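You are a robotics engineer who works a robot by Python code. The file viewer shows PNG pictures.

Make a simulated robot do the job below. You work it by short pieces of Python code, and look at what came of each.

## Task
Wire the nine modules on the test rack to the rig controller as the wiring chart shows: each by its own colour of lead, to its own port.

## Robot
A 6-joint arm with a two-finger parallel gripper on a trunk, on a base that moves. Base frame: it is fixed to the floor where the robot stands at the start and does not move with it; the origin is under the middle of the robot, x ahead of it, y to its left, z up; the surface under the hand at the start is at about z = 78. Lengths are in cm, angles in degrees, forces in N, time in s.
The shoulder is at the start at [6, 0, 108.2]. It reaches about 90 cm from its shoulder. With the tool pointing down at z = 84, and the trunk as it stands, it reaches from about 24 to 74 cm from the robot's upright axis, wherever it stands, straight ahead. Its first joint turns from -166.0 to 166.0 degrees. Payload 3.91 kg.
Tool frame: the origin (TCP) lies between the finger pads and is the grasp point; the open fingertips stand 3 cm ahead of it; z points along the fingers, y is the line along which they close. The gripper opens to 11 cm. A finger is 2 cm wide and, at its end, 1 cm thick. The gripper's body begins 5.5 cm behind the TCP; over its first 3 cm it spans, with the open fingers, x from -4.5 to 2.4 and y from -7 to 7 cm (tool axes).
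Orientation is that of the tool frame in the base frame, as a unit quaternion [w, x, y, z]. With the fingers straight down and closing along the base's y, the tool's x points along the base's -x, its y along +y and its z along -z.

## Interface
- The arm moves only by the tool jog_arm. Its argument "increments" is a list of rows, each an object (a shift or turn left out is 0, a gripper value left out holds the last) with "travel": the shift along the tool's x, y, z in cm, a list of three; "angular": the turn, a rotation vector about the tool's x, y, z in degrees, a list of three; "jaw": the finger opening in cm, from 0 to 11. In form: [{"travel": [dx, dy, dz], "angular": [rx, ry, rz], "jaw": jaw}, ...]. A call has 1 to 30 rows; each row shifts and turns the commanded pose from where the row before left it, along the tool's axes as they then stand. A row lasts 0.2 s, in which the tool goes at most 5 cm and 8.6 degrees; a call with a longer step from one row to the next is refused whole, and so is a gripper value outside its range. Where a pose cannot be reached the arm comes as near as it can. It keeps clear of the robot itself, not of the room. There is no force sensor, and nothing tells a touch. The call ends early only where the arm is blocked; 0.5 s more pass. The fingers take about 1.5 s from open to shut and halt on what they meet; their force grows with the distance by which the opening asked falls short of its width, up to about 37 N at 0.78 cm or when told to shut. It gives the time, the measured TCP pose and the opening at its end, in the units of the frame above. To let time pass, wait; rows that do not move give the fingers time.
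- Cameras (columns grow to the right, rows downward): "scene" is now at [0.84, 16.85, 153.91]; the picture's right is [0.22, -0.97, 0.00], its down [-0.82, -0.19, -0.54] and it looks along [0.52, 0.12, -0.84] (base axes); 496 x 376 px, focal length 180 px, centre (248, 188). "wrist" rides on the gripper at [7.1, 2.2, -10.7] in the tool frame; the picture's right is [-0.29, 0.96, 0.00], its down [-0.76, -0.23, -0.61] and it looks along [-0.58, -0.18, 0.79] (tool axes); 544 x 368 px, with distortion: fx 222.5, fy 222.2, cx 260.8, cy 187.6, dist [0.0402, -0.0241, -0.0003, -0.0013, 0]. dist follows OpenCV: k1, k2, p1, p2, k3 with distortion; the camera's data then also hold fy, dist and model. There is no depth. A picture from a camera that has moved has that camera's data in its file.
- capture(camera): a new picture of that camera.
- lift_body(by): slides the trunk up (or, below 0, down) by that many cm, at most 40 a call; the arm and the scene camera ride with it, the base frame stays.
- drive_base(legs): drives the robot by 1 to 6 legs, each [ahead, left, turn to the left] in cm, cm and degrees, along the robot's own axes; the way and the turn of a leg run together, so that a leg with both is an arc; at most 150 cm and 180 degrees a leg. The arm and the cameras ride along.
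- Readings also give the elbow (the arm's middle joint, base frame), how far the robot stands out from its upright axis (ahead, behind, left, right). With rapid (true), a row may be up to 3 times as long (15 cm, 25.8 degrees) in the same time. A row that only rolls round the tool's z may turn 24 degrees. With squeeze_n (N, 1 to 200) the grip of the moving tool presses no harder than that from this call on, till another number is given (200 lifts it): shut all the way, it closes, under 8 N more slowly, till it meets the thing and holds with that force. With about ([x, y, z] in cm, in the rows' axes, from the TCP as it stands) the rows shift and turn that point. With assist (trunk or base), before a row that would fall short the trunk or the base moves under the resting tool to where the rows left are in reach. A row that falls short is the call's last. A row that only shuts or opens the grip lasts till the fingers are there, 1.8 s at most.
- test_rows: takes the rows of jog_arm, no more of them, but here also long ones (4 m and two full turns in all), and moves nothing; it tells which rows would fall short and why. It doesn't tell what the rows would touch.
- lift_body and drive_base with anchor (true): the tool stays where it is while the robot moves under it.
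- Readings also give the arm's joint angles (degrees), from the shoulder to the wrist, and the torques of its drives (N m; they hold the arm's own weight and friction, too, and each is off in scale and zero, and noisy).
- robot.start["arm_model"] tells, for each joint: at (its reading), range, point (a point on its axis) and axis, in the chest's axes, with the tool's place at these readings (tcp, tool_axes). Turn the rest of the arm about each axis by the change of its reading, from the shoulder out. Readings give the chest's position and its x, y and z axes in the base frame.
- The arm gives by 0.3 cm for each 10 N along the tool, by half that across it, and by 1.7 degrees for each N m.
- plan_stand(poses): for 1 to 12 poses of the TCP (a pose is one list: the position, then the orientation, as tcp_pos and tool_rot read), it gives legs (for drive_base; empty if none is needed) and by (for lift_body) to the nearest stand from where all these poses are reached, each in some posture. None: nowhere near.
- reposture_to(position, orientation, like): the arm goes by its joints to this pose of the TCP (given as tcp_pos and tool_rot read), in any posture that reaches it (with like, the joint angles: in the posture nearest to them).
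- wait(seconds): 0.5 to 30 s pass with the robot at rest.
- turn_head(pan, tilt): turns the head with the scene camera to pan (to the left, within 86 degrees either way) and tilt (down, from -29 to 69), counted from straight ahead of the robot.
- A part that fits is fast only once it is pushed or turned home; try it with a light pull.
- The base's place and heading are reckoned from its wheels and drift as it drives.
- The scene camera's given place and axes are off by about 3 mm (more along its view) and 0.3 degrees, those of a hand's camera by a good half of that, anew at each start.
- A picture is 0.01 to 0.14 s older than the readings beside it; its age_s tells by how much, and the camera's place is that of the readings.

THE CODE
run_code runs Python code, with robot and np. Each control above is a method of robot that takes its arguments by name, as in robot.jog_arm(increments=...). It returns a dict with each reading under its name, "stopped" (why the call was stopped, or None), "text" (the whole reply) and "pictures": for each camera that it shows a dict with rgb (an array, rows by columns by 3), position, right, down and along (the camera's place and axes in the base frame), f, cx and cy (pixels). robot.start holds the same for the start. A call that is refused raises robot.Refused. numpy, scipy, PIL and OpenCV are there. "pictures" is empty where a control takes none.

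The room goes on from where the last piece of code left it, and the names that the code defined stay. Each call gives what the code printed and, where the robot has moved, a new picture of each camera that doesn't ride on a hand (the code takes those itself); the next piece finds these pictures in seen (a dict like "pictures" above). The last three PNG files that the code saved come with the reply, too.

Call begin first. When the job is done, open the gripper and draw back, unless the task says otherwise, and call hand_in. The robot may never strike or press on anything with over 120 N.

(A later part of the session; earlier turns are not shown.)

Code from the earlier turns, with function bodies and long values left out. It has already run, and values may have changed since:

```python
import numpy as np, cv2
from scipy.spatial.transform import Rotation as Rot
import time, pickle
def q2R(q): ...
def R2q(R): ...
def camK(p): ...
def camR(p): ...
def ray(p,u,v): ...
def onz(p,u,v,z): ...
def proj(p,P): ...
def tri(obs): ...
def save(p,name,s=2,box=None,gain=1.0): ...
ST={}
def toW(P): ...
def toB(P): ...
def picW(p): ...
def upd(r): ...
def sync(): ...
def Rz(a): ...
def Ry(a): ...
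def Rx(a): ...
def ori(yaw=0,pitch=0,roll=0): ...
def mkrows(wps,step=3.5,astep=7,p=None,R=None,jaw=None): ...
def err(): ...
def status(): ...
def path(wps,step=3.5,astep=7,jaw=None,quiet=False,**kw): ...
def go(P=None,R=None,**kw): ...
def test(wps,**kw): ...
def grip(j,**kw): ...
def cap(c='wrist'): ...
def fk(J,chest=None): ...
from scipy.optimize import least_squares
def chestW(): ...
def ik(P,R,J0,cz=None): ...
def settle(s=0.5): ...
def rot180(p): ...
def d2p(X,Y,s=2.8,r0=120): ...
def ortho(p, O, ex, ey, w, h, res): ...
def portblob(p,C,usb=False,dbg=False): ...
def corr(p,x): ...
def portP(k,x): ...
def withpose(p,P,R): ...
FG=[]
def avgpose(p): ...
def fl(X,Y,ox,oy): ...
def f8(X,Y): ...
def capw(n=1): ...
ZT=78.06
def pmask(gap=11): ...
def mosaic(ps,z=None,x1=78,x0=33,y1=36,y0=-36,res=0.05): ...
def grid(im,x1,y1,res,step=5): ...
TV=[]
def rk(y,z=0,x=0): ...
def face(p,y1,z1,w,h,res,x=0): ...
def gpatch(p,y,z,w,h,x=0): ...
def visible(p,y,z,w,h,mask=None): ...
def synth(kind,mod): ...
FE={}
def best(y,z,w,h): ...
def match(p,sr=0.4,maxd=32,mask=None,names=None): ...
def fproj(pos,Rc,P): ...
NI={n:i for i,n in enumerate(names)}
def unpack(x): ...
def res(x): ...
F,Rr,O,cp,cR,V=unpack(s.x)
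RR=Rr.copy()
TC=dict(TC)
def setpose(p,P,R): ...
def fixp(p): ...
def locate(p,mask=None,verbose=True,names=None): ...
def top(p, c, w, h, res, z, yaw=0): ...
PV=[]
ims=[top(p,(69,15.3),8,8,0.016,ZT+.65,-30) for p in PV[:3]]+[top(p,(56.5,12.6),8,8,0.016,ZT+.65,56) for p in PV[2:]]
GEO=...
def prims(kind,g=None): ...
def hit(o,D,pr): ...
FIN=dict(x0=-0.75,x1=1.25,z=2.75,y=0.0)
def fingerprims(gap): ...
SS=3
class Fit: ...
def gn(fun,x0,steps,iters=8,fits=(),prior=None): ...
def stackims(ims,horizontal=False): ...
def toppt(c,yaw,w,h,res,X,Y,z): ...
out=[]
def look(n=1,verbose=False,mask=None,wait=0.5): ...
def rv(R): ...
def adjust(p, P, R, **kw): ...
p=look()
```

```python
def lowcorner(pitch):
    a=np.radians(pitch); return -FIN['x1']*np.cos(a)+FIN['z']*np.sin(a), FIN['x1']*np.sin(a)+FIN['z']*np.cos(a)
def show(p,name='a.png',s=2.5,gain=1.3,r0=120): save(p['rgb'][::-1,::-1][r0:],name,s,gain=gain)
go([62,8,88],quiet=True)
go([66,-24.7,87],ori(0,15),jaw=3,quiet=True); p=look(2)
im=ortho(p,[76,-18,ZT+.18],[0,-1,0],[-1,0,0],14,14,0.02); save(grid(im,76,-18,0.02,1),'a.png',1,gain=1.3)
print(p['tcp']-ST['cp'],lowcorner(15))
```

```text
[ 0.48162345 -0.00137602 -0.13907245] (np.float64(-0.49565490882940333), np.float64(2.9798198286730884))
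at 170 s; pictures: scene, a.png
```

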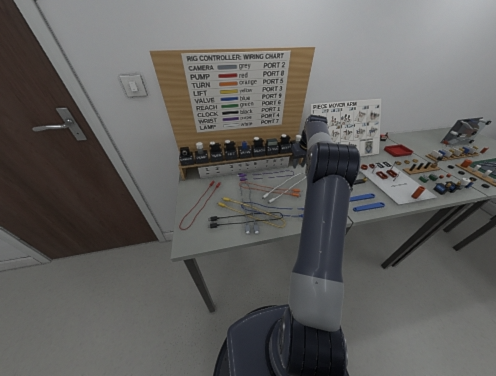

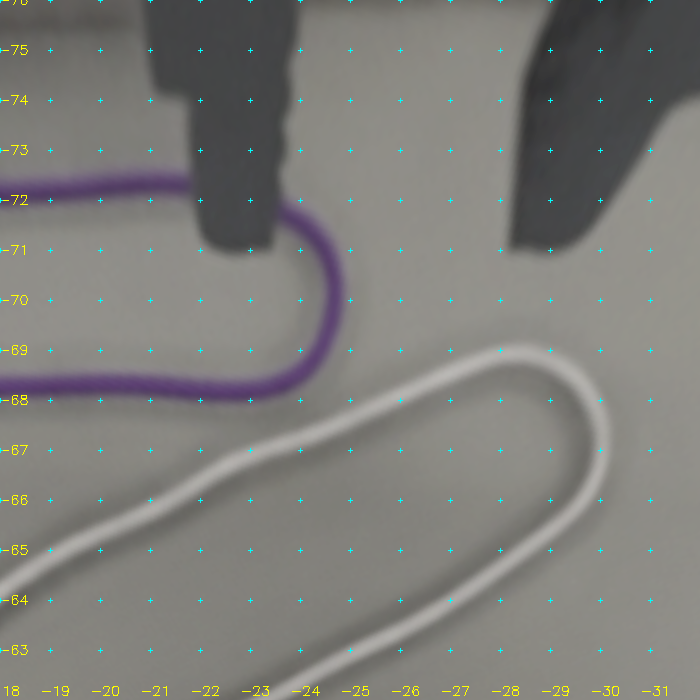

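```python
adjust(p,[70.3,-24.65,83],ori(0,15),jaw=1.5); p=look(); print(p['tcp'])
adjust(p,[70.3,-24.65,ZT+2.98+0.03],ori(0,15),step=1); p=look(); print(p['tcp'])
print(grip(0,squeeze_n=20)); settle(); print(ST['gap'])
go(ST['cp']+[-1,2,6],step=1.5)
p=look(); show(p)
robot.turn_head(pan=-15,tilt=42)
```

```text
[ 70.15712432 -24.66796141  83.11641787]
few features 0
[ 70.11039005 -24.64965831  81.19741419]
0.2
0.21
t 175.6 p [ 69.32 -22.54  87.24] err [0.36 0.09 0.15] [-0.   0.2 -0.3] gap 0.2 J [20.8, 56.0, 0.0, 32.8, 5.5, 77.2, -21.6] stop None
at 177 s; pictures: scene, a.png
```

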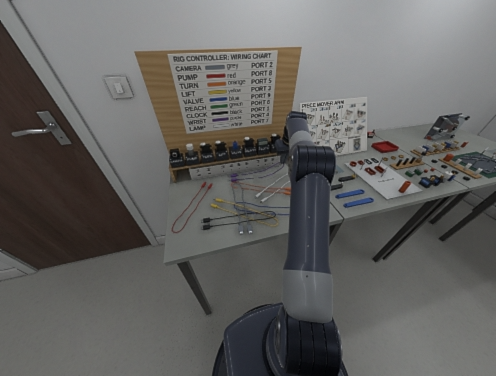

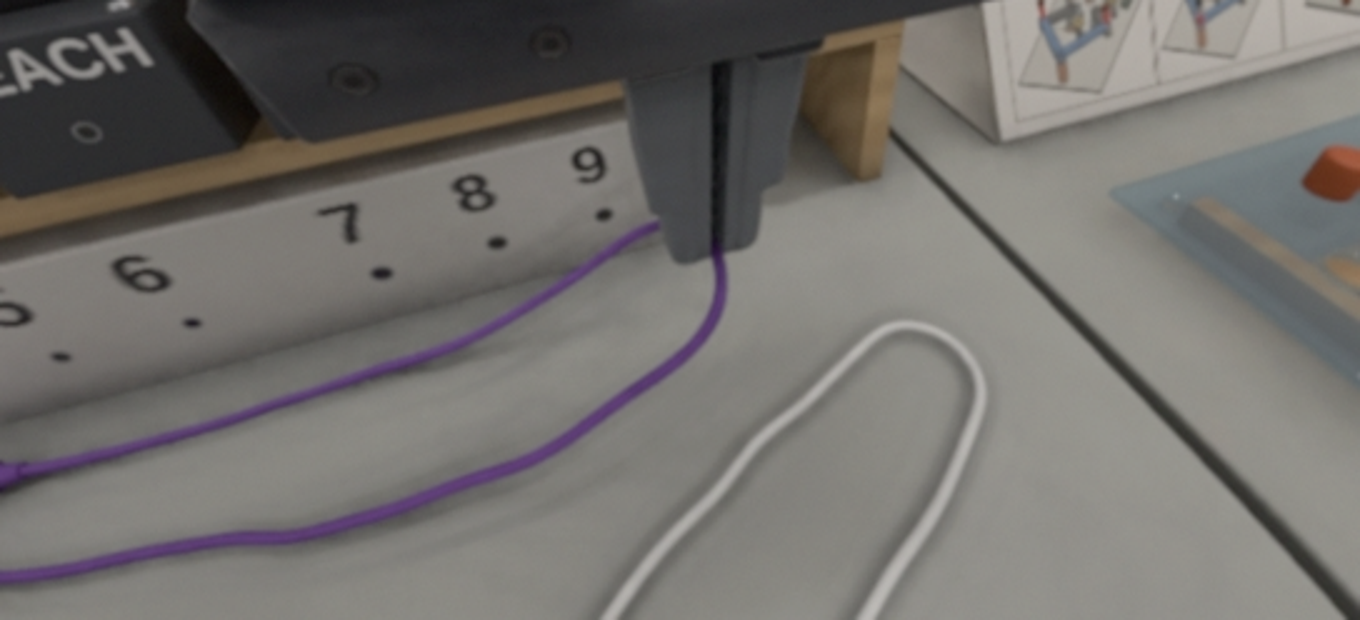

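```python
wps=[([66,-15,98],ori(0,25)),([61,-5,108],ori(0,35)),([56,-5,115],ori(0,35)),([49.5,-26,115],ori(0,30))]
test(wps)
path(wps,step=2); settle(2)
p=capw(); show(p); sc=cap('scene'); save(sc,'b.png',4,box=(150,60,400,280),gain=1.3)
```

```text
every row is in reach
t 184.3 p [ 49.65 -25.65 114.8 ] err [ 0.15  0.35 -0.2 ] [-0.1  0.  -0.1] gap 0.2 J [37.0, 20.9, 0.0, 44.6, 17.6, 89.7, -33.3] stop None
at 187 s; pictures: scene, a.png, b.png
```

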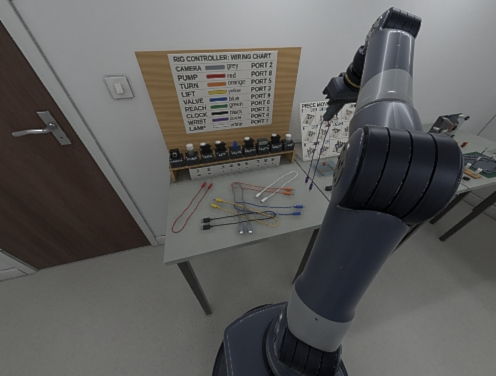

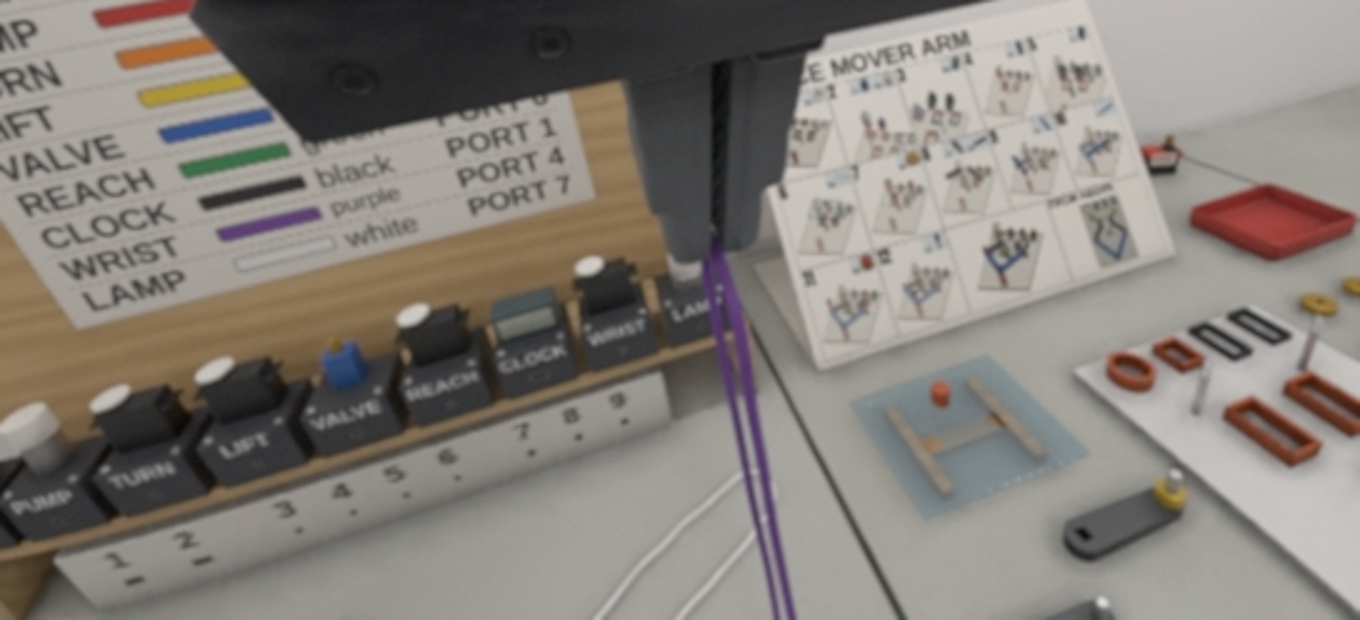

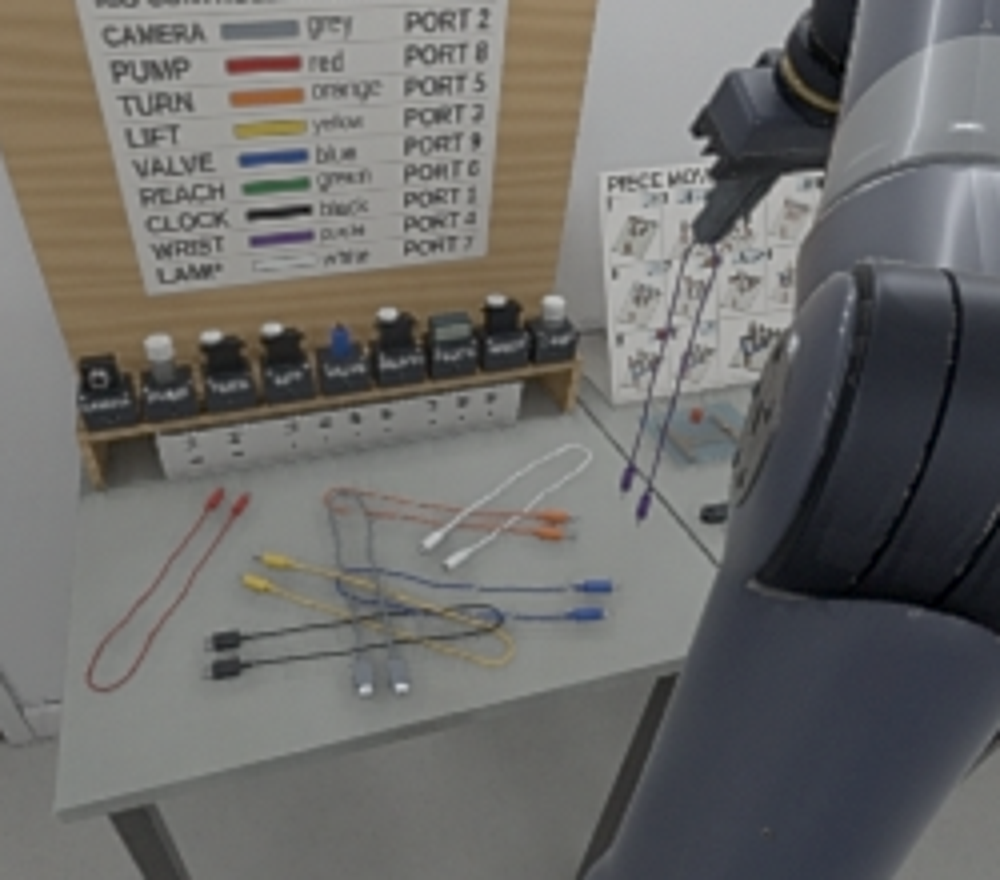

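```python
path([([48.7,-30,112],None)],step=1.5); settle(1.5)
path([([48.7,-29.5,110],None),([48.7,-25,106],None),([48.7,-15,96],None),([48.7,-5,86.5],None),([48.7,-2.5,83.5],None)],step=1.5)
grip(1.5); go(ST['cp']+[0,0,8],quiet=True)
def survey(pts=[(64,17,97),(64,-15,97),(50,-16,97),(50,0,97),(50,17,97),(39,12,97),(39,-12,97)],name='a.png',gap=None):
    global TV
    TV=[]
    go([min(ST['cp'][0],64),ST['cp'][1],max(ST['cp'][2],93)],quiet=True)
    for P in pts:
        go(P,ori(0,0 if P[0]<60 else 10),quiet=True,jaw=11); settle(); TV.append(capw())
    save(grid(mosaic(TV),78,36,0.05),name,1)
survey()
```

```text
t 187.8 p [ 48.87 -29.76 111.94] err [ 0.17  0.24 -0.06] [-0.1  0.  -0.2] gap 0.2 J [41.9, 22.7, 0.0, 47.5, 19.6, 86.7, -39.1] stop None
t 196.5 p [49.   -2.43 83.3 ] err [ 0.3   0.07 -0.2 ] [-0.1  0.  -0.2] gap 0.2 J [3.7, 15.3, 0.0, 108.9, 4.3, 25.9, -7.1] stop None
at 218 s; pictures: scene, a.png
```

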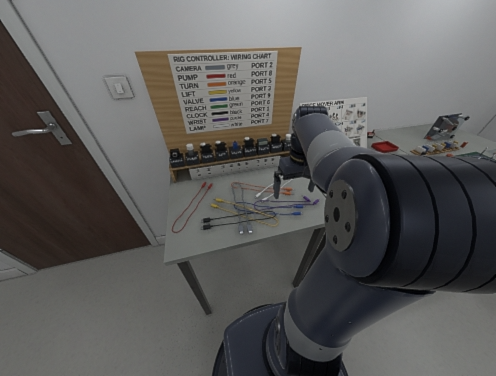

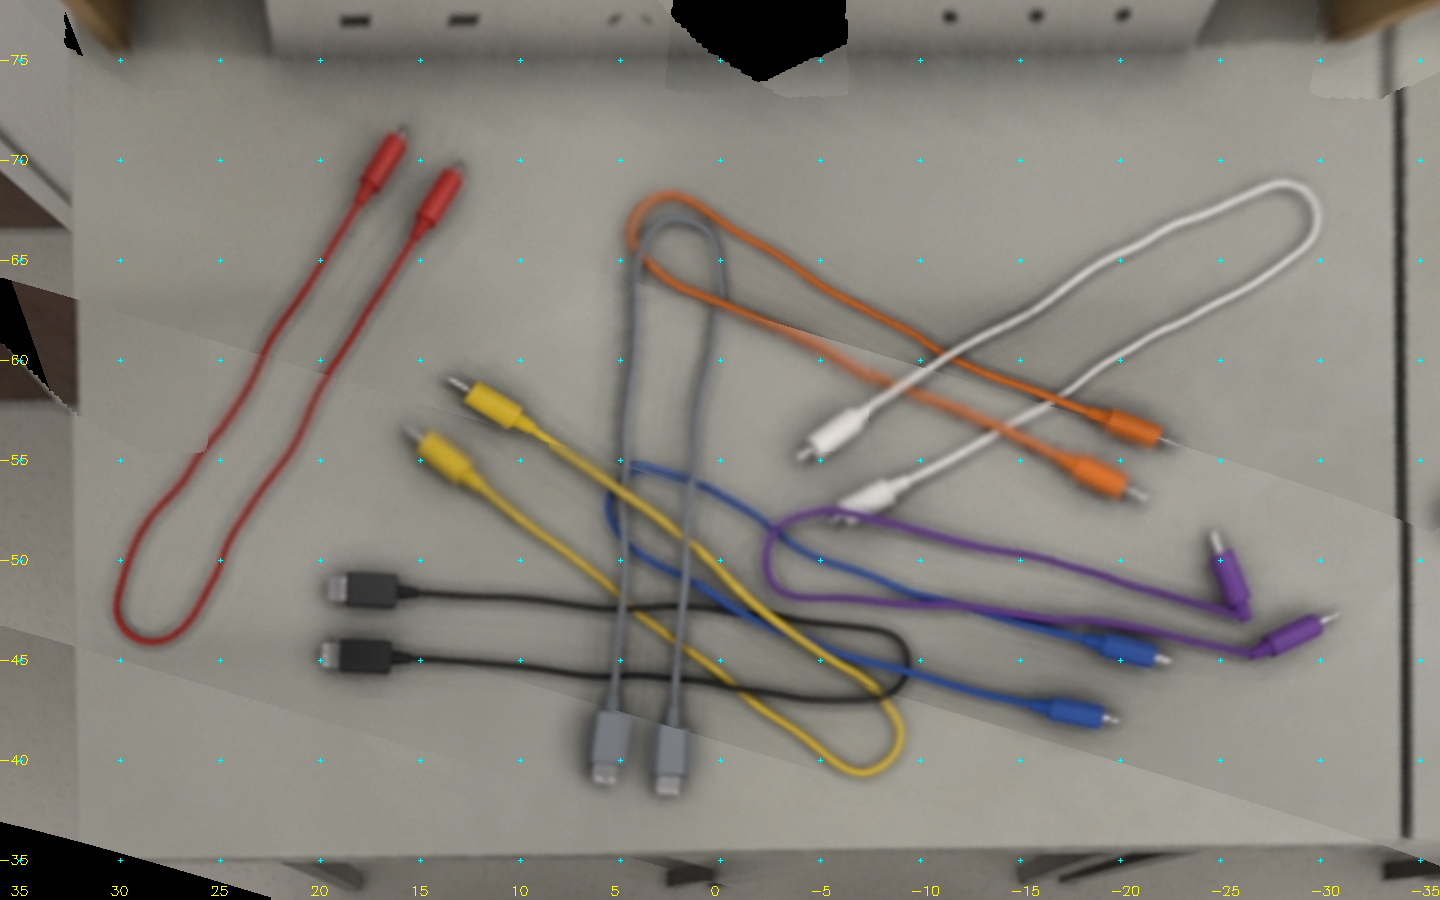

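```python
PITCH=30; FWD=2.32; HC=3.02
def fit_table(p,kind,xy,yaw,fing=None):
    z=ZT+GEO[kind]['r']; x=np.r_[xy,yaw]
    for margin,sig,it in ((8,2.0,5),(4,1.15,6)):
        f=Fit(p,kind,np.r_[x[:2],z],Rz(x[2]),fingers=fing,margin=margin,sig=sig)
        x=gn(lambda x:f.resid(np.r_[x[:2],z],Rz(x[2])),x,[.03,.03,.8],iters=it,fits=[f],prior=[1,1,20])
    return x,f.resid(np.r_[x[:2],z],Rz(x[2]),show=True),f.r.std()
def grasp_pose(xy,yaw,dz=0,back=0):
    d=Rz(yaw)[:,0]; return np.r_[xy,ZT+HC+dz]-d*(FWD+back),ori(yaw,PITCH)
def hover(kind,xy,yaw,via=None,dz=3.5,back=-1.0):
    P,R=grasp_pose(xy,yaw,dz,back); zs=max(P[2]+4,ST['cp'][2])
    wps=[([ST['cp'][0],ST['cp'][1],zs],None)]+(via or [])+[([P[0],P[1],P[2]+4],R)]
    path(wps,quiet=True,jaw=6); go(P,R,quiet=True)
    return refit(kind,xy,yaw)
def refit(kind,xy,yaw):
    p=look(3); x,im,sd=fit_table(p,kind,xy,yaw); print('plug',x.round(2),'sd',round(sd,1),'J',ST['r']['joint angles'])
    ST['hov']=(p,kind,x)
    t=top(p,x[:2]-Rz(x[2])[:2,0]*2,12,12,0.02,ZT+GEO[kind]['r'],x[2])
    for X in (-1,1):
        w=GEO[kind].get('w',GEO[kind]['r']); cv2.rectangle(t,(int(300+X*(w+.45)/.02),int(200+.3/.02)),(int(300+X*(w+1.4)/.02),int(200+2.03/.02)),(0,255,255),1)
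    cv2.line(t,(260,200),(340,200),(0,255,0),1);cv2.line(t,(300,120),(300,150),(0,255,0),1)
    im=cv2.resize(im,None,fx=3,fy=3,interpolation=cv2.INTER_CUBIC)
    save(stackims([t,im],True),'a.png',1,gain=1.3); return x
x=hover('jack',(50.5,-25.1),20)
```

```text
few features 0
plug [ 50.05 -24.84  20.99] sd 5.2 J [39.9, 29.5, 0.0, 86.2, 32.8, 52.8, -77.5]
at 223 s; pictures: scene, a.png
```

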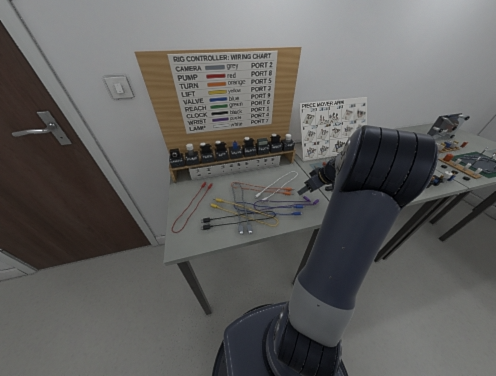

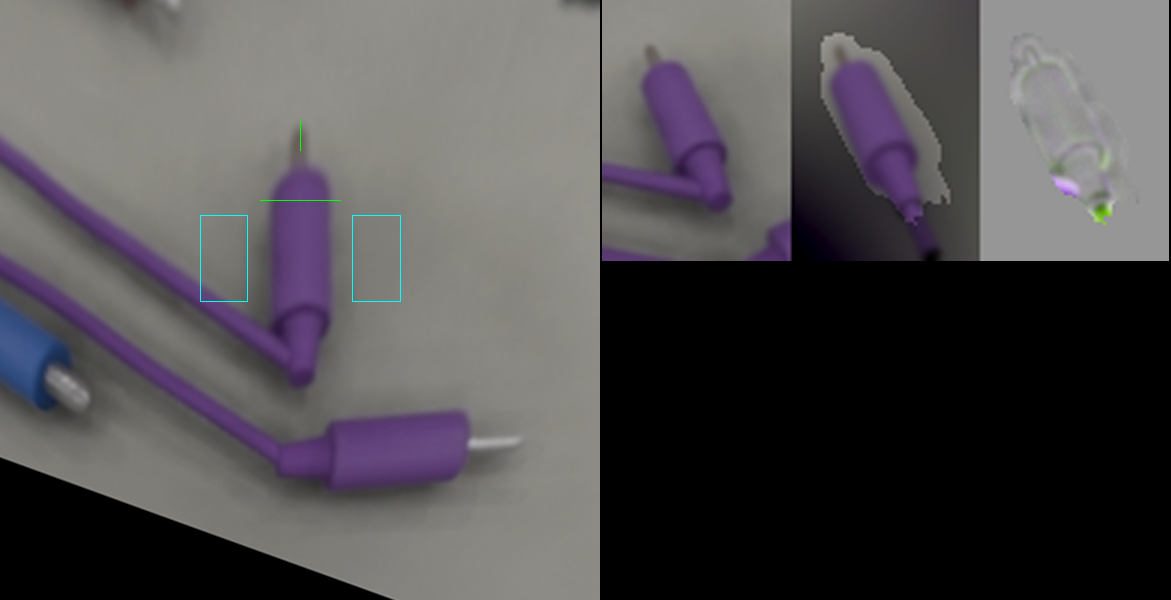

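```python
def look(n=1,verbose=False,mask=None,wait=0.5,loc=True):
    if wait: settle(wait)
    p=capw(n)
    return locate(p,verbose=verbose,mask=mask) if loc else p
def pick(clear=0.45,lift=4,side=0.0,sq=200):
    p,kind,x=ST['hov']; g=GEO[kind]; w=g.get('w',g['r'])
    P,R=grasp_pose(x[:2],x[2]); P=P+Rz(x[2])[:,1]*side
    adjust(p,P+[0,0,2.5],R); grip(2*(w+clear))
    p=look(loc=False); adjust(p,P+[0,0,0.5],R,step=0.8)
    p=look(loc=False); adjust(p,P+[0,0,-0.15],R,step=0.3)
    p0=look(2,loc=False); print('down',(Rz(x[2]).T@(p0['tcp']-P)).round(2),rv(p0['R']@R.T).round(2))
    if p0['tcp'][2]-P[2]>0.07:
        go(ST['cp']+[0,0,-0.1],quiet=True); p0=look(2,loc=False); print('down',(Rz(x[2]).T@(p0['tcp']-P)).round(2))
    grip(0,squeeze_n=12); grip(0,squeeze_n=sq); p1=look(3,loc=False); print('gap',ST['gap'])
    go(ST['cp']+[0,0,1],step=0.5,quiet=True); go(ST['cp']+[0,0,lift-1],step=1.5,quiet=True)
    p2=look(3,loc=False)
    Pt=p1['tcp'].copy(); Pt[2]=ZT+HC
    hp=p1['R'].T@(np.r_[x[:2],ZT+g['r']]-Pt); hp[1]=FIN['y']
    ang=rv(p1['R']@R.T); dp=(Rz(x[2]).T@ang)[1]
    ST['hand']=dict(kind=kind,P=hp,a=np.array([0,-dp,0.]),P0=hp.copy(),a0=np.array([0,-dp,0.])); ST['pk']=(p0,p1,p2)
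    print('pred',hp.round(2),'dpitch',round(-dp,2),'gap',ST['gap'])
    save(stackims([crop(q) for q in (p0,p1,p2)],True),'a.png',4.5,gain=1.4)
def crop(p): return p['rgb'][::-1,::-1][150:290,232:340]
HB=ori(0,PITCH).T  # plug frame (x along the plug, z up) in the tool frame, nominal
def handR(a): return HB@Rot.from_rotvec(np.radians(a)).as_matrix()
pick(clear=0.3)
```

```text
down [-0.15 -0.12  0.2 ] [ 0.21 -0.16 -0.1 ]
down [-0.17 -0.13  0.16]
gap 1.11
pred [-0.72  0.    3.21] dpitch 0.02 gap 1.11
at 234 s; pictures: scene, a.png
```

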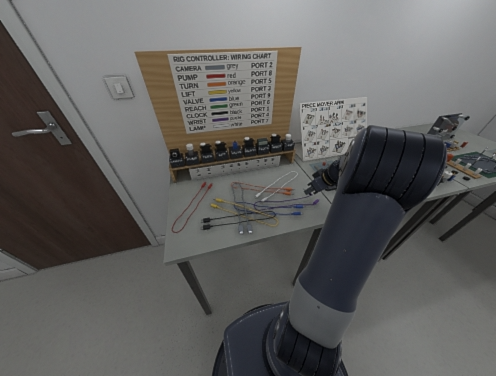

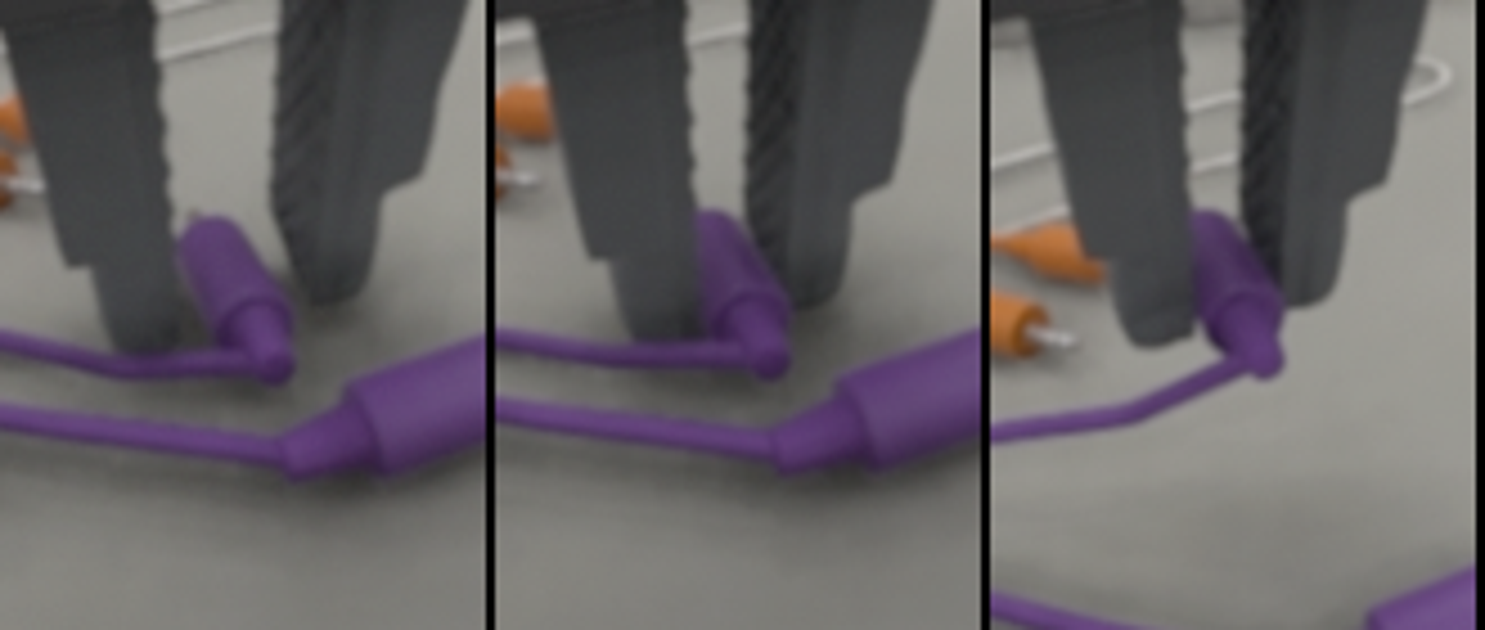

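```python
p0,p1,p2=ST['pk']; print([ (q['tcp'][2]-ZT-HC).round(2) for q in (p0,p1,p2)])
def toolpic(p): return setpose(p,np.zeros(3),np.eye(3))
def fit_hand(p,prior=(.3,.3,.3,3,3),h=None,gap=None,iters=7,x0=None):
    h=ST['hand'] if h is None else h; kind=h['kind']; q=toolpic(p); gap=p['gap']+0.05 if gap is None else gap
    def pose(x): return h['P0']+HB@x[:3],handR(h['a0']+[0,x[3],x[4]])
    x=np.zeros(5) if x0 is None else np.array(x0,float)
    f=Fit(q,kind,*pose(x),fingers=gap,margin=4,sig=1.15)
    x=gn(lambda x:f.resid(*pose(x)),x,[.03,.015,.02,.5,.4],iters=iters,fits=[f],prior=prior)
    P,R=pose(x); g=GEO[kind]; tip=HB.T@(P+R[:,0]*g['tl'])
    print('hand dx',x.round(3),'front',(HB.T@P).round(3),'tip',tip.round(3),'sd',f.r.std().round(2))
    return x,P,R,f.resid(P,R,show=True)
ims=[]
for q,pr in ((p1,(.3,.3,.3,3,3)),(p2,(.3,.3,.3,3,3)),(p2,(.3,.3,.003,3,3))):
    x,P,R,im=fit_hand(q,pr); ims.append(im)
save(stackims(ims),'a.png',6,gain=1.4)
```

```text
[np.float64(0.16), np.float64(0.01), np.float64(3.78)]
hand dx [ 0.062  0.036 -0.135 -0.027  0.973] front [ 2.289  0.036 -2.556] tip [ 3.639  0.059 -2.556] sd 5.16
hand dx [ 0.299 -0.057 -0.255  1.253 -1.364] front [ 2.526 -0.057 -2.676] tip [ 3.876 -0.089 -2.706] sd 13.01
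hand dx [-0.172  0.018 -0.001  3.389 -1.999] front [ 2.055  0.018 -2.422] tip [ 3.402 -0.029 -2.502] sd 13.02
at 234 s; pictures: a.png
```

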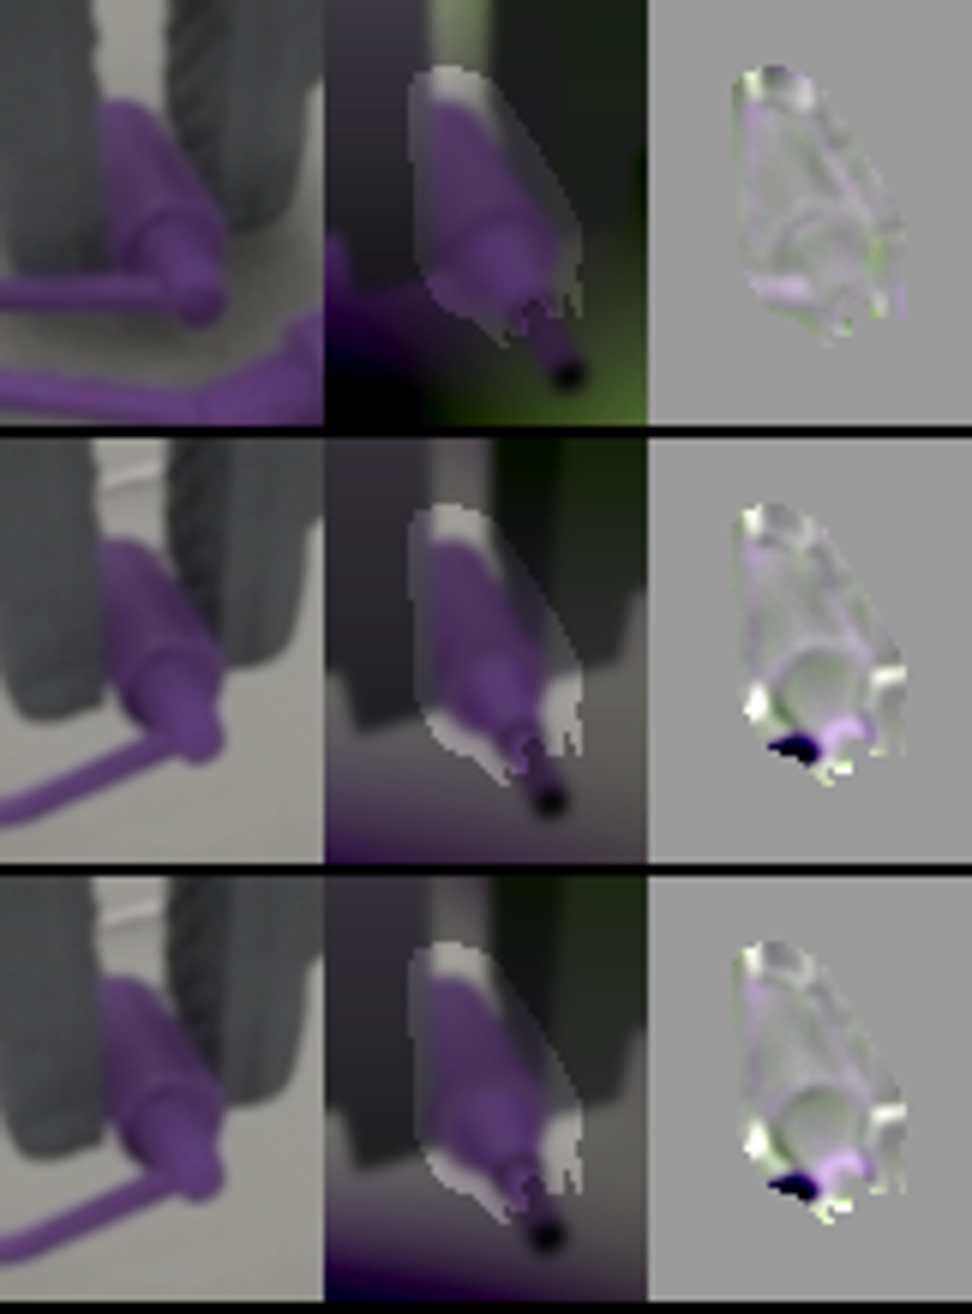

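```python
def plane_pt(uv,x):
    r=ray(TC,*uv); o=TC['position']; return o+r*(x-o[0])/r[0]
ims=[]
for p in (FG[5],FG[4],FG[3],FG[2]):
    q=toolpic(p); ims.append(ortho(q,[1.25,4,-1],[0,-1,0],[0,0,1],8,5,0.0125))
for im in ims:
    for y in np.arange(-3,4): cv2.line(im,(int((4-y)/.0125),0),(int((4-y)/.0125),12),(255,255,0),1)
    cv2.line(im,(320,0),(320,400),(0,255,255),1)
    for z in (0,1,2,3): cv2.line(im,(0,int((z+1)/.0125)),(15,int((z+1)/.0125)),(255,255,0),1)
save(np.vstack([np.hstack(ims[:2]),np.hstack(ims[2:])]),'a.png',1,gain=1.5)
for p in (FG[5],FG[4],FG[3],FG[2]):
    q=toolpic(p); im=ortho(q,[1.25,4,-1],[0,-1,0],[0,0,1],8,5,0.0125).astype(float)[:,:,2]
    for z0,z1 in ((1.7,2.2),(0.2,0.7)):
        pr=cv2.GaussianBlur(im[int((z0+1)/.0125):int((z1+1)/.0125)].mean(0)[None],(0,0),2)[0]; d=np.abs(np.gradient(pr))
        pk=[i for i in range(2,len(d)-2) if d[i]>d[i-1] and d[i]>=d[i+1] and d[i]>1.5]
        print(p['gap'],z0,[round(4-(i+.5)*.0125,3) for i in pk])
```

```text
0.02 1.7 [1.056, -0.806, -1.981, -2.206]
0.02 0.2 [1.231, -0.794, -1.906, -2.231]
1.1 1.7 [1.681, 0.694, 0.181, -0.031, -0.406, -1.444, -1.906, -2.119]
1.1 0.2 [1.794, 0.681, -0.069, -1.419, -1.856, -2.169]
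1.97 1.7 [2.106, 1.144, 0.169, -0.031, -0.831, -2.119]
1.97 0.2 [2.181, 1.106, -0.056, -0.244, -0.481, -2.131]
4.01 1.7 [3.056, 2.094, 0.169, -0.031, -1.731, -2.831]
4.01 0.2 [3.081, 2.044, -0.069, -0.256, -1.269, -2.794]
at 234 s; pictures: a.png
```

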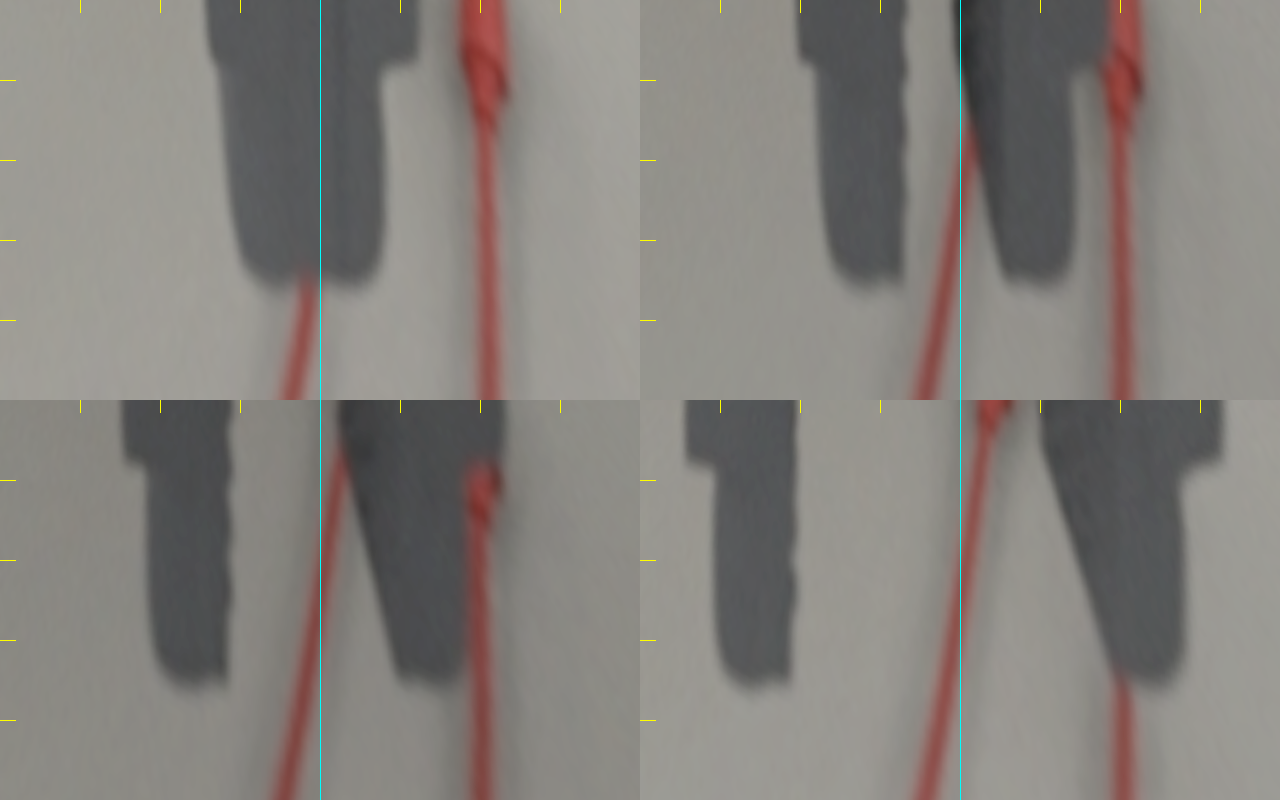

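```python
FINV=dict(x0=-0.75,x1=1.25,z=2.55,y=0.12); FIN['y']=0.09
def fingerprims(gap):
    out=[]; F_=FINV
    for sg in (1,-1):
        for th,z1 in ((0.65,F_['z']),(0.85,F_['z']-.15),(0.95,F_['z']-.5),(1.35,-0.2)):
            ys=sorted([F_['y']+sg*gap/2,F_['y']+sg*(gap/2+th)]); out.append(('b',[F_['x0'],ys[0],-5.5],[F_['x1'],ys[1],z1]))
    return out
def setf(s):
    s.ft=np.full(len(s.D),np.inf); s.fid=np.full(len(s.D),-1); s.fn=np.zeros((len(s.D),3),np.float32)
    if s.fing is not None:
        R=s.p['R']; o=R.T@(s.o-s.p['tcp']); D=s.D@R
        for i,pr in enumerate(fingerprims(s.fing)):
            t,n=hit(o,D,pr); m=t<s.ft; s.ft[m]=t[m]; s.fid[m]=20+i//4; s.fn[m]=n[m]
Fit.setf=setf
def fit_hand(p,prior=(.3,.3,.003,.03,3),h=None,gap=None,iters=7,x0=None,lum=0.25,quiet=False):
    h=ST['hand'] if h is None else h; kind=h['kind']; q=toolpic(p); g=GEO[kind]; gap=2*g.get('w',g['r']) if gap is None else gap
    q['rgb']=q['rgb'].astype(np.float32); m=q['rgb'].mean(2,keepdims=True); q['rgb']=q['rgb']-m*(1-lum)+60*(1-lum)
    def pose(x): return h['P0']+HB@x[:3],handR(h['a0']+[0,x[3],x[4]])
    x=np.zeros(5) if x0 is None else np.array(x0,float)
    P,R=pose(x); f=Fit(q,kind,P,R,fingers=gap,margin=4,sig=1.15)
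    vcut=proj(q,P+R@[-g['L']-.15,0,-g['r']])[0,1]
    f.m[:max(0,int(vcut+1-f.v0))]=False; f.wt=np.ones(f.m.sum())
    f.resid(P,R); f.reweight()
    x=gn(lambda x:f.resid(*pose(x)),x,[.03,.015,.02,.5,.4],iters=iters,fits=[f],prior=prior)
    P,R=pose(x); tip=HB.T@(P+R[:,0]*g['tl'])
    if not quiet: print('hand dx',x.round(3),'front',(HB.T@P).round(3),'tip',tip.round(3),'sd',f.r.std().round(2))
    return x,P,R,f.resid(P,R,show=True)
ims=[]
for q,pr in ((p1,(.3,.3,.003,.03,3)),(p2,(.3,.3,.003,.03,3)),(p2,(.3,.3,.003,3,3)),(p2,(.3,.3,.3,3,3))):
    x,P,R,im=fit_hand(q,pr); ims.append(im)
save(stackims([stackims(ims[:2]),stackims(ims[2:])],True),'a.png',4.5,gain=1.2)
```

```text
hand dx [-0.23   0.083 -0.    -0.001 -0.839] front [ 1.998  0.083 -2.421] tip [ 3.347  0.063 -2.421] sd 1.91
hand dx [-0.125  0.053 -0.     0.001 -0.842] front [ 2.103  0.053 -2.421] tip [ 3.453  0.033 -2.422] sd 3.29
hand dx [-0.087  0.065 -0.    -1.699 -0.084] front [ 2.14   0.065 -2.421] tip [ 3.49   0.063 -2.381] sd 2.75
hand dx [ 0.207  0.008 -0.161 -2.628 -0.098] front [ 2.434  0.008 -2.581] tip [ 3.783  0.006 -2.52 ] sd 2.61
at 234 s; pictures: a.png
```

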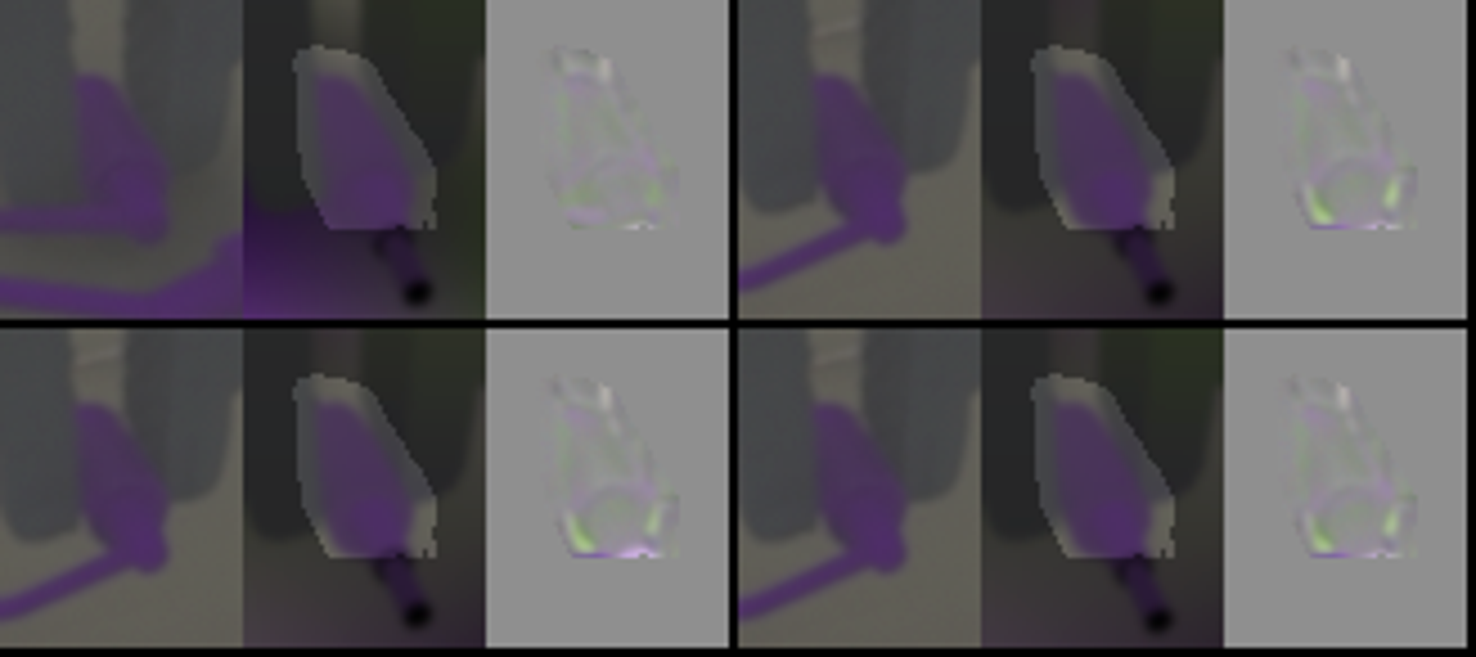

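```python
def sethand(front,pitch=0,yaw=0):
    ST['hand']['P']=HB@np.array(front,float); ST['hand']['a']=np.array([0,pitch,yaw],float)
sethand([2.1,0.07,-2.42])
def sock(n):
    f=FE['p%d'%n] if isinstance(n,int) else FE[n]; return rk(f['y'],f['z'],f['x'])
def tip_tool():
    h=ST['hand']; return h['P']+handR(h['a'])[:,0]*GEO[h['kind']]['tl']
def ins_pose(n,s,off=(0,0)):
    R=RR@handR(ST['hand']['a']).T
    return sock(n)+RR@np.array([s,off[0],off[1]])-R@tip_tool(),R
def tip_rel(p,n): return RR.T@(p['tcp']+p['R']@tip_tool()-sock(n))
def ang_rel(p): return rv(RR.T@p['R']@handR(ST['hand']['a']))
def lookr(n=2):
    return look(n,mask=pmask(ST['gap']+.1))
def carry(n,via=None,z=92):
    P,R=ins_pose(n,-4)
    wps=[([ST['cp'][0],ST['cp'][1],max(z-4,ST['cp'][2])],None)]+(via or [])+[(np.r_[P[0]-3,P[1],max(z,P[2]+2)],R),(P,R)]
    path(wps,step=2,quiet=True)
def align(n,off=(0,0),stages=(-1.6,-1.0,-0.6,-0.4,-0.25)):
    p=lookr(1)
    for s_ in stages:
        P,R=ins_pose(n,s_,off)
        if s_>-0.9: R=p['R']
        adjust(p,P,R,step=0.8); p=lookr()
        print('tip',tip_rel(p,n).round(3),'ang',ang_rel(p).round(2),'nf',p['nf'],p['sig'].round(3))
    ST['base']=RR.T@(ST['cp']-p['tcp']); ST['last']=p; return p
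def mark(p,n,s=6):
    im=cv2.resize(crop(p),None,fx=s,fy=s,interpolation=cv2.INTER_CUBIC)
    def f(P):
        u,v=proj(p,P)[0]; return (int((543-u-232+.5)*s),int((367-v-150+.5)*s))
    cv2.drawMarker(im,f(sock(n)),(0,255,0),cv2.MARKER_CROSS,12,1); cv2.drawMarker(im,f(p['tcp']+p['R']@tip_tool()),(255,255,0),cv2.MARKER_TILTED_CROSS,10,1)
    return im
carry(4,via=[([55,-15,93],ori(5,30))])
p=align(4); show(p); save(mark(p,4),'b.png',1,gain=1.4)
x,P,R,im=fit_hand(p,(.3,.3,.003,3,3))
```

```text
tip [-1.594  0.01  -0.007] ang [-0.   -0.14  0.01] nf 9 [0.004 0.008 0.004]
tip [-0.951 -0.15   0.068] ang [ 0.01 -0.13  0.02] nf 10 [0.003 0.005 0.004]
tip [-0.673  0.033 -0.014] ang [ 0.   -0.16  0.03] nf 11 [0.003 0.006 0.004]
tip [-0.445 -0.001  0.123] ang [ 0.01 -0.17  0.03] nf 11 [0.003 0.006 0.003]
tip [-0.237  0.028 -0.011] ang [-0.   -0.14  0.02] nf 10 [0.003 0.006 0.003]
hand dx [ 0.123  0.056  0.    -2.437  0.603] front [ 2.35   0.056 -2.421] tip [ 3.699  0.07  -2.364] sd 3.18
at 246 s; pictures: scene, a.png, b.png
```

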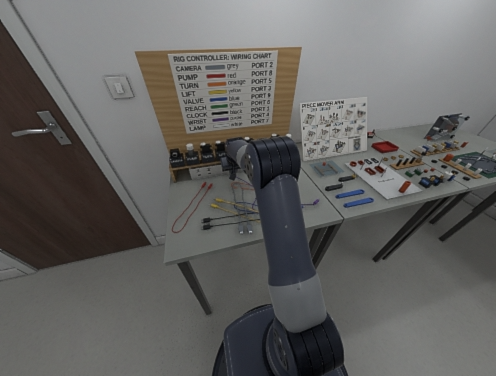

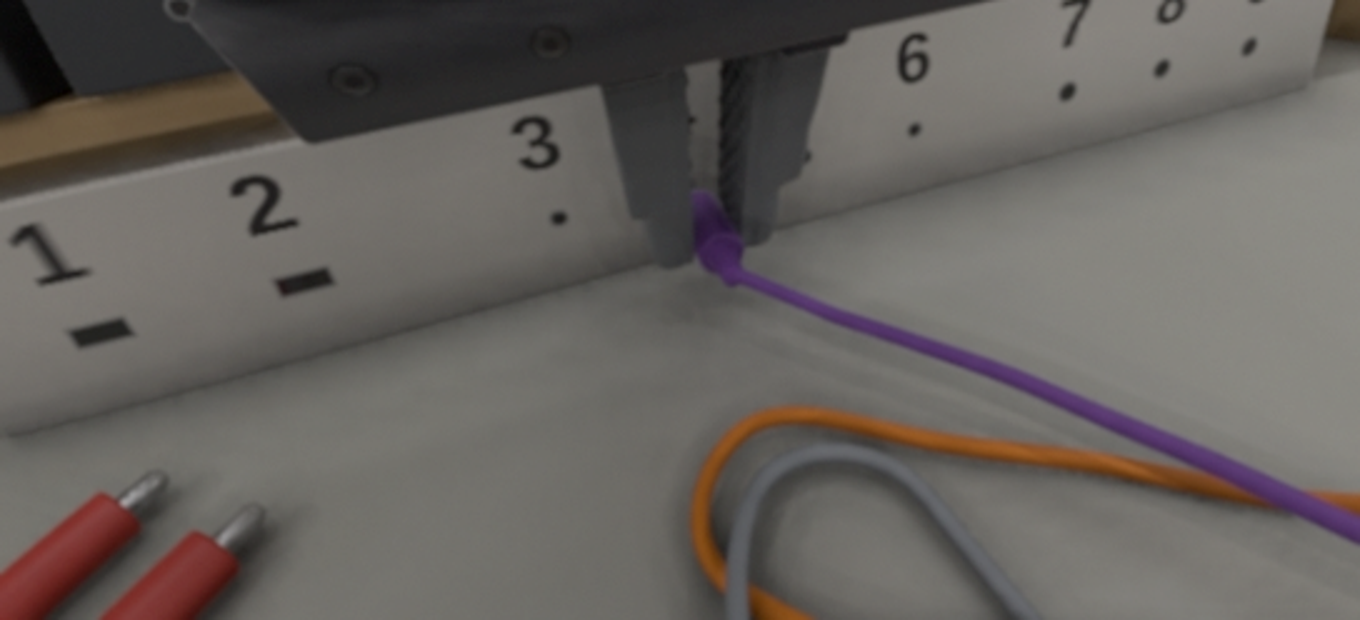

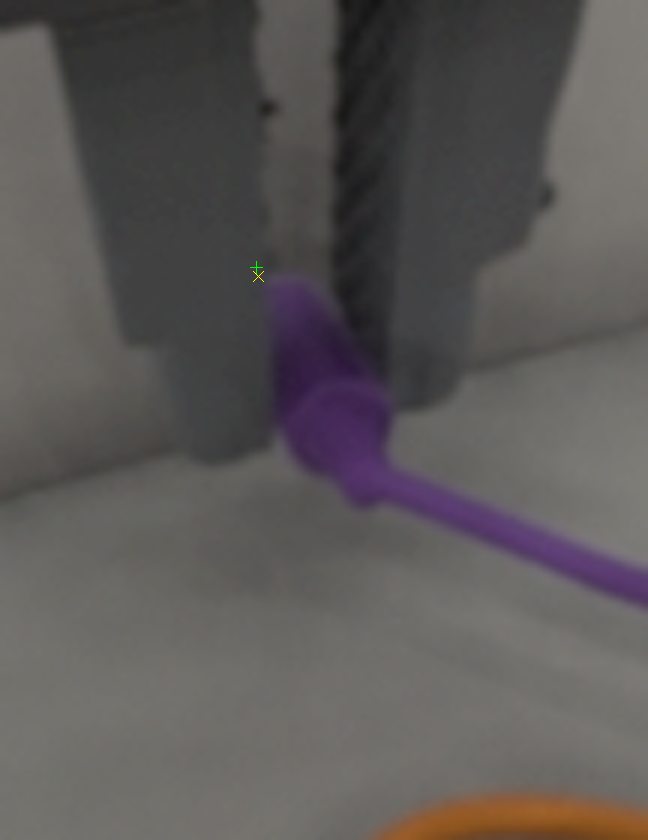

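```python
def jt(): return np.array(ST['r']['joint torques'])[[0,1,3,4,5,6]]
def step(n,d,lat=(0,0),pr=True):
    go(ST['cp']+RR@np.array([d,lat[0],lat[1]]),quiet=True); p=lookr(2); t=tip_rel(p,n); lag=RR.T@(ST['cp']-p['tcp'])-ST['base']
    if pr: print('tip',t.round(3),'lag',lag.round(3),'ang',ang_rel(p).round(2),'nf',p['nf'],'gap',ST['gap'],jt())
    ST['last']=p; return p,t,lag
ims=[crop(p2),crop(p)]
for i in range(7):
    p,t,lag=step(4,0.15)
    if lag[0]>0.2: break
ims.append(crop(p)); save(stackims(ims,True),'a.png',4.5,gain=1.4)
```

```text
tip [-0.179  0.029  0.025] lag [ 0.088 -0.002 -0.043] ang [-0.   -0.03  0.01] nf 10 gap 1.11 [  1.82 -18.69  -7.67  -0.02  -1.21   0.16]
tip [-0.156  0.037  0.023] lag [ 0.21  -0.008 -0.048] ang [0.02 0.08 0.03] nf 10 gap 1.11 [  2.24 -18.15  -7.74  -0.09  -1.79   0.14]
at 248 s; pictures: scene, a.png
```

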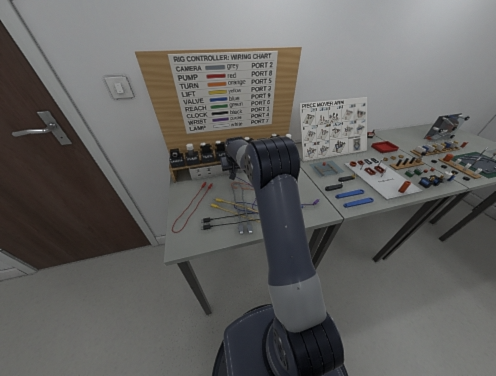

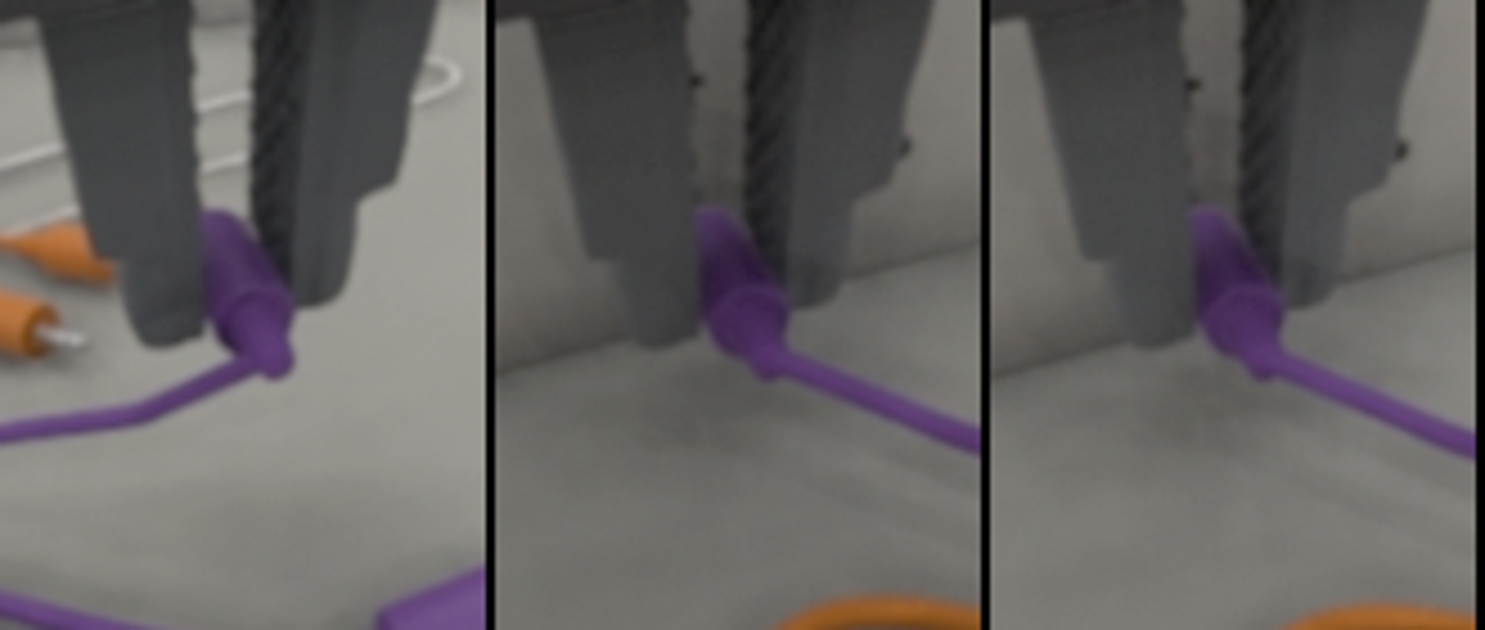

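```python
pc_=p
p,t,lag=step(4,-0.5); p=lookr(8); ph=p
def outline(q,kind,P,R,box,s,gap=None,col=(0,255,0),im=None):
    u0,v0,u1,v1=box; uu,vv=np.meshgrid(u0+(np.arange((u1-u0)*s)+.5)/s-.5,v0+(np.arange((v1-v0)*s)+.5)/s-.5)
    K,d=camK(q); xy=cv2.undistortPoints(np.c_[uu.ravel(),vv.ravel()][:,None,:],K,d)[:,0]; D=np.c_[xy,np.ones(len(xy))]@camR(q).T
    T=np.full(len(D),np.inf); I=np.full(len(D),-1)
    for i,pr in enumerate(prims(kind)[:-1]):
        t,n=hit(R.T@(q['position']-P),D@R,pr); m=t<T; T[m]=t[m]; I[m]=(i*8+(np.abs(n[:,0])>.9)+(2*(np.abs(n[:,1])>.9) if pr[0]=='b' else 0))[m]
    I=I.reshape(uu.shape); e=np.zeros(I.shape,bool); e[1:]|=I[1:]!=I[:-1]; e[:,1:]|=I[:,1:]!=I[:,:-1]
    if im is None:
        im=cv2.resize(q['rgb'][v0:v1,u0:u1],None,fx=s,fy=s,interpolation=cv2.INTER_CUBIC); im=(255*np.clip(im/np.percentile(im,99.5),0,1)**.7).astype(np.uint8)
    else: im=im[::-1,::-1].copy()
    e&=((np.indices(e.shape).sum(0)//3)%2==0); im[e]=col; return im[::-1,::-1]
HBOX=(238,126,276,182)
def hview(p,front,pitch=0,yaw=0,s=12,box=None): return outline(toolpic(p),ST['hand']['kind'],HB@np.array(front,float),handR([0,pitch,yaw]),box or HBOX,s)
x,P,R,im=fit_hand(ph,(.002,.3,.3,3,3),x0=[0.07,0.07,0,0,0])
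x1,P1,R1,im=fit_hand(p1,(.002,.3,.3,3,3),x0=[0.07,0.07,0,0,0])
x2,P2,R2,im=fit_hand(p2,(.002,.3,.3,3,3),x0=[0.07,0.07,0,0,0])
save(stackims([hview(q,[2.3,0.07,-2.42]) for q in (p1,p2,ph)],True),'a.png',1)
```

```text
tip [-0.539 -0.054 -0.066] lag [0.1   0.081 0.051] ang [ 0.01 -0.08  0.01] nf 10 gap 1.11 [  2.13 -19.37  -7.07  -0.04  -0.64   0.18]
hand dx [ 0.07   0.054  0.016 -1.421  0.192] front [ 2.297  0.054 -2.405] tip [ 3.647  0.059 -2.372] sd 3.22
hand dx [ 0.07   0.045 -0.111 -1.868 -0.178] front [ 2.297  0.045 -2.532] tip [ 3.647  0.041 -2.488] sd 1.72
hand dx [ 0.07   0.033 -0.087 -1.309 -0.204] front [ 2.297  0.033 -2.508] tip [ 3.647  0.028 -2.477] sd 2.53
at 249 s; pictures: scene, a.png
```

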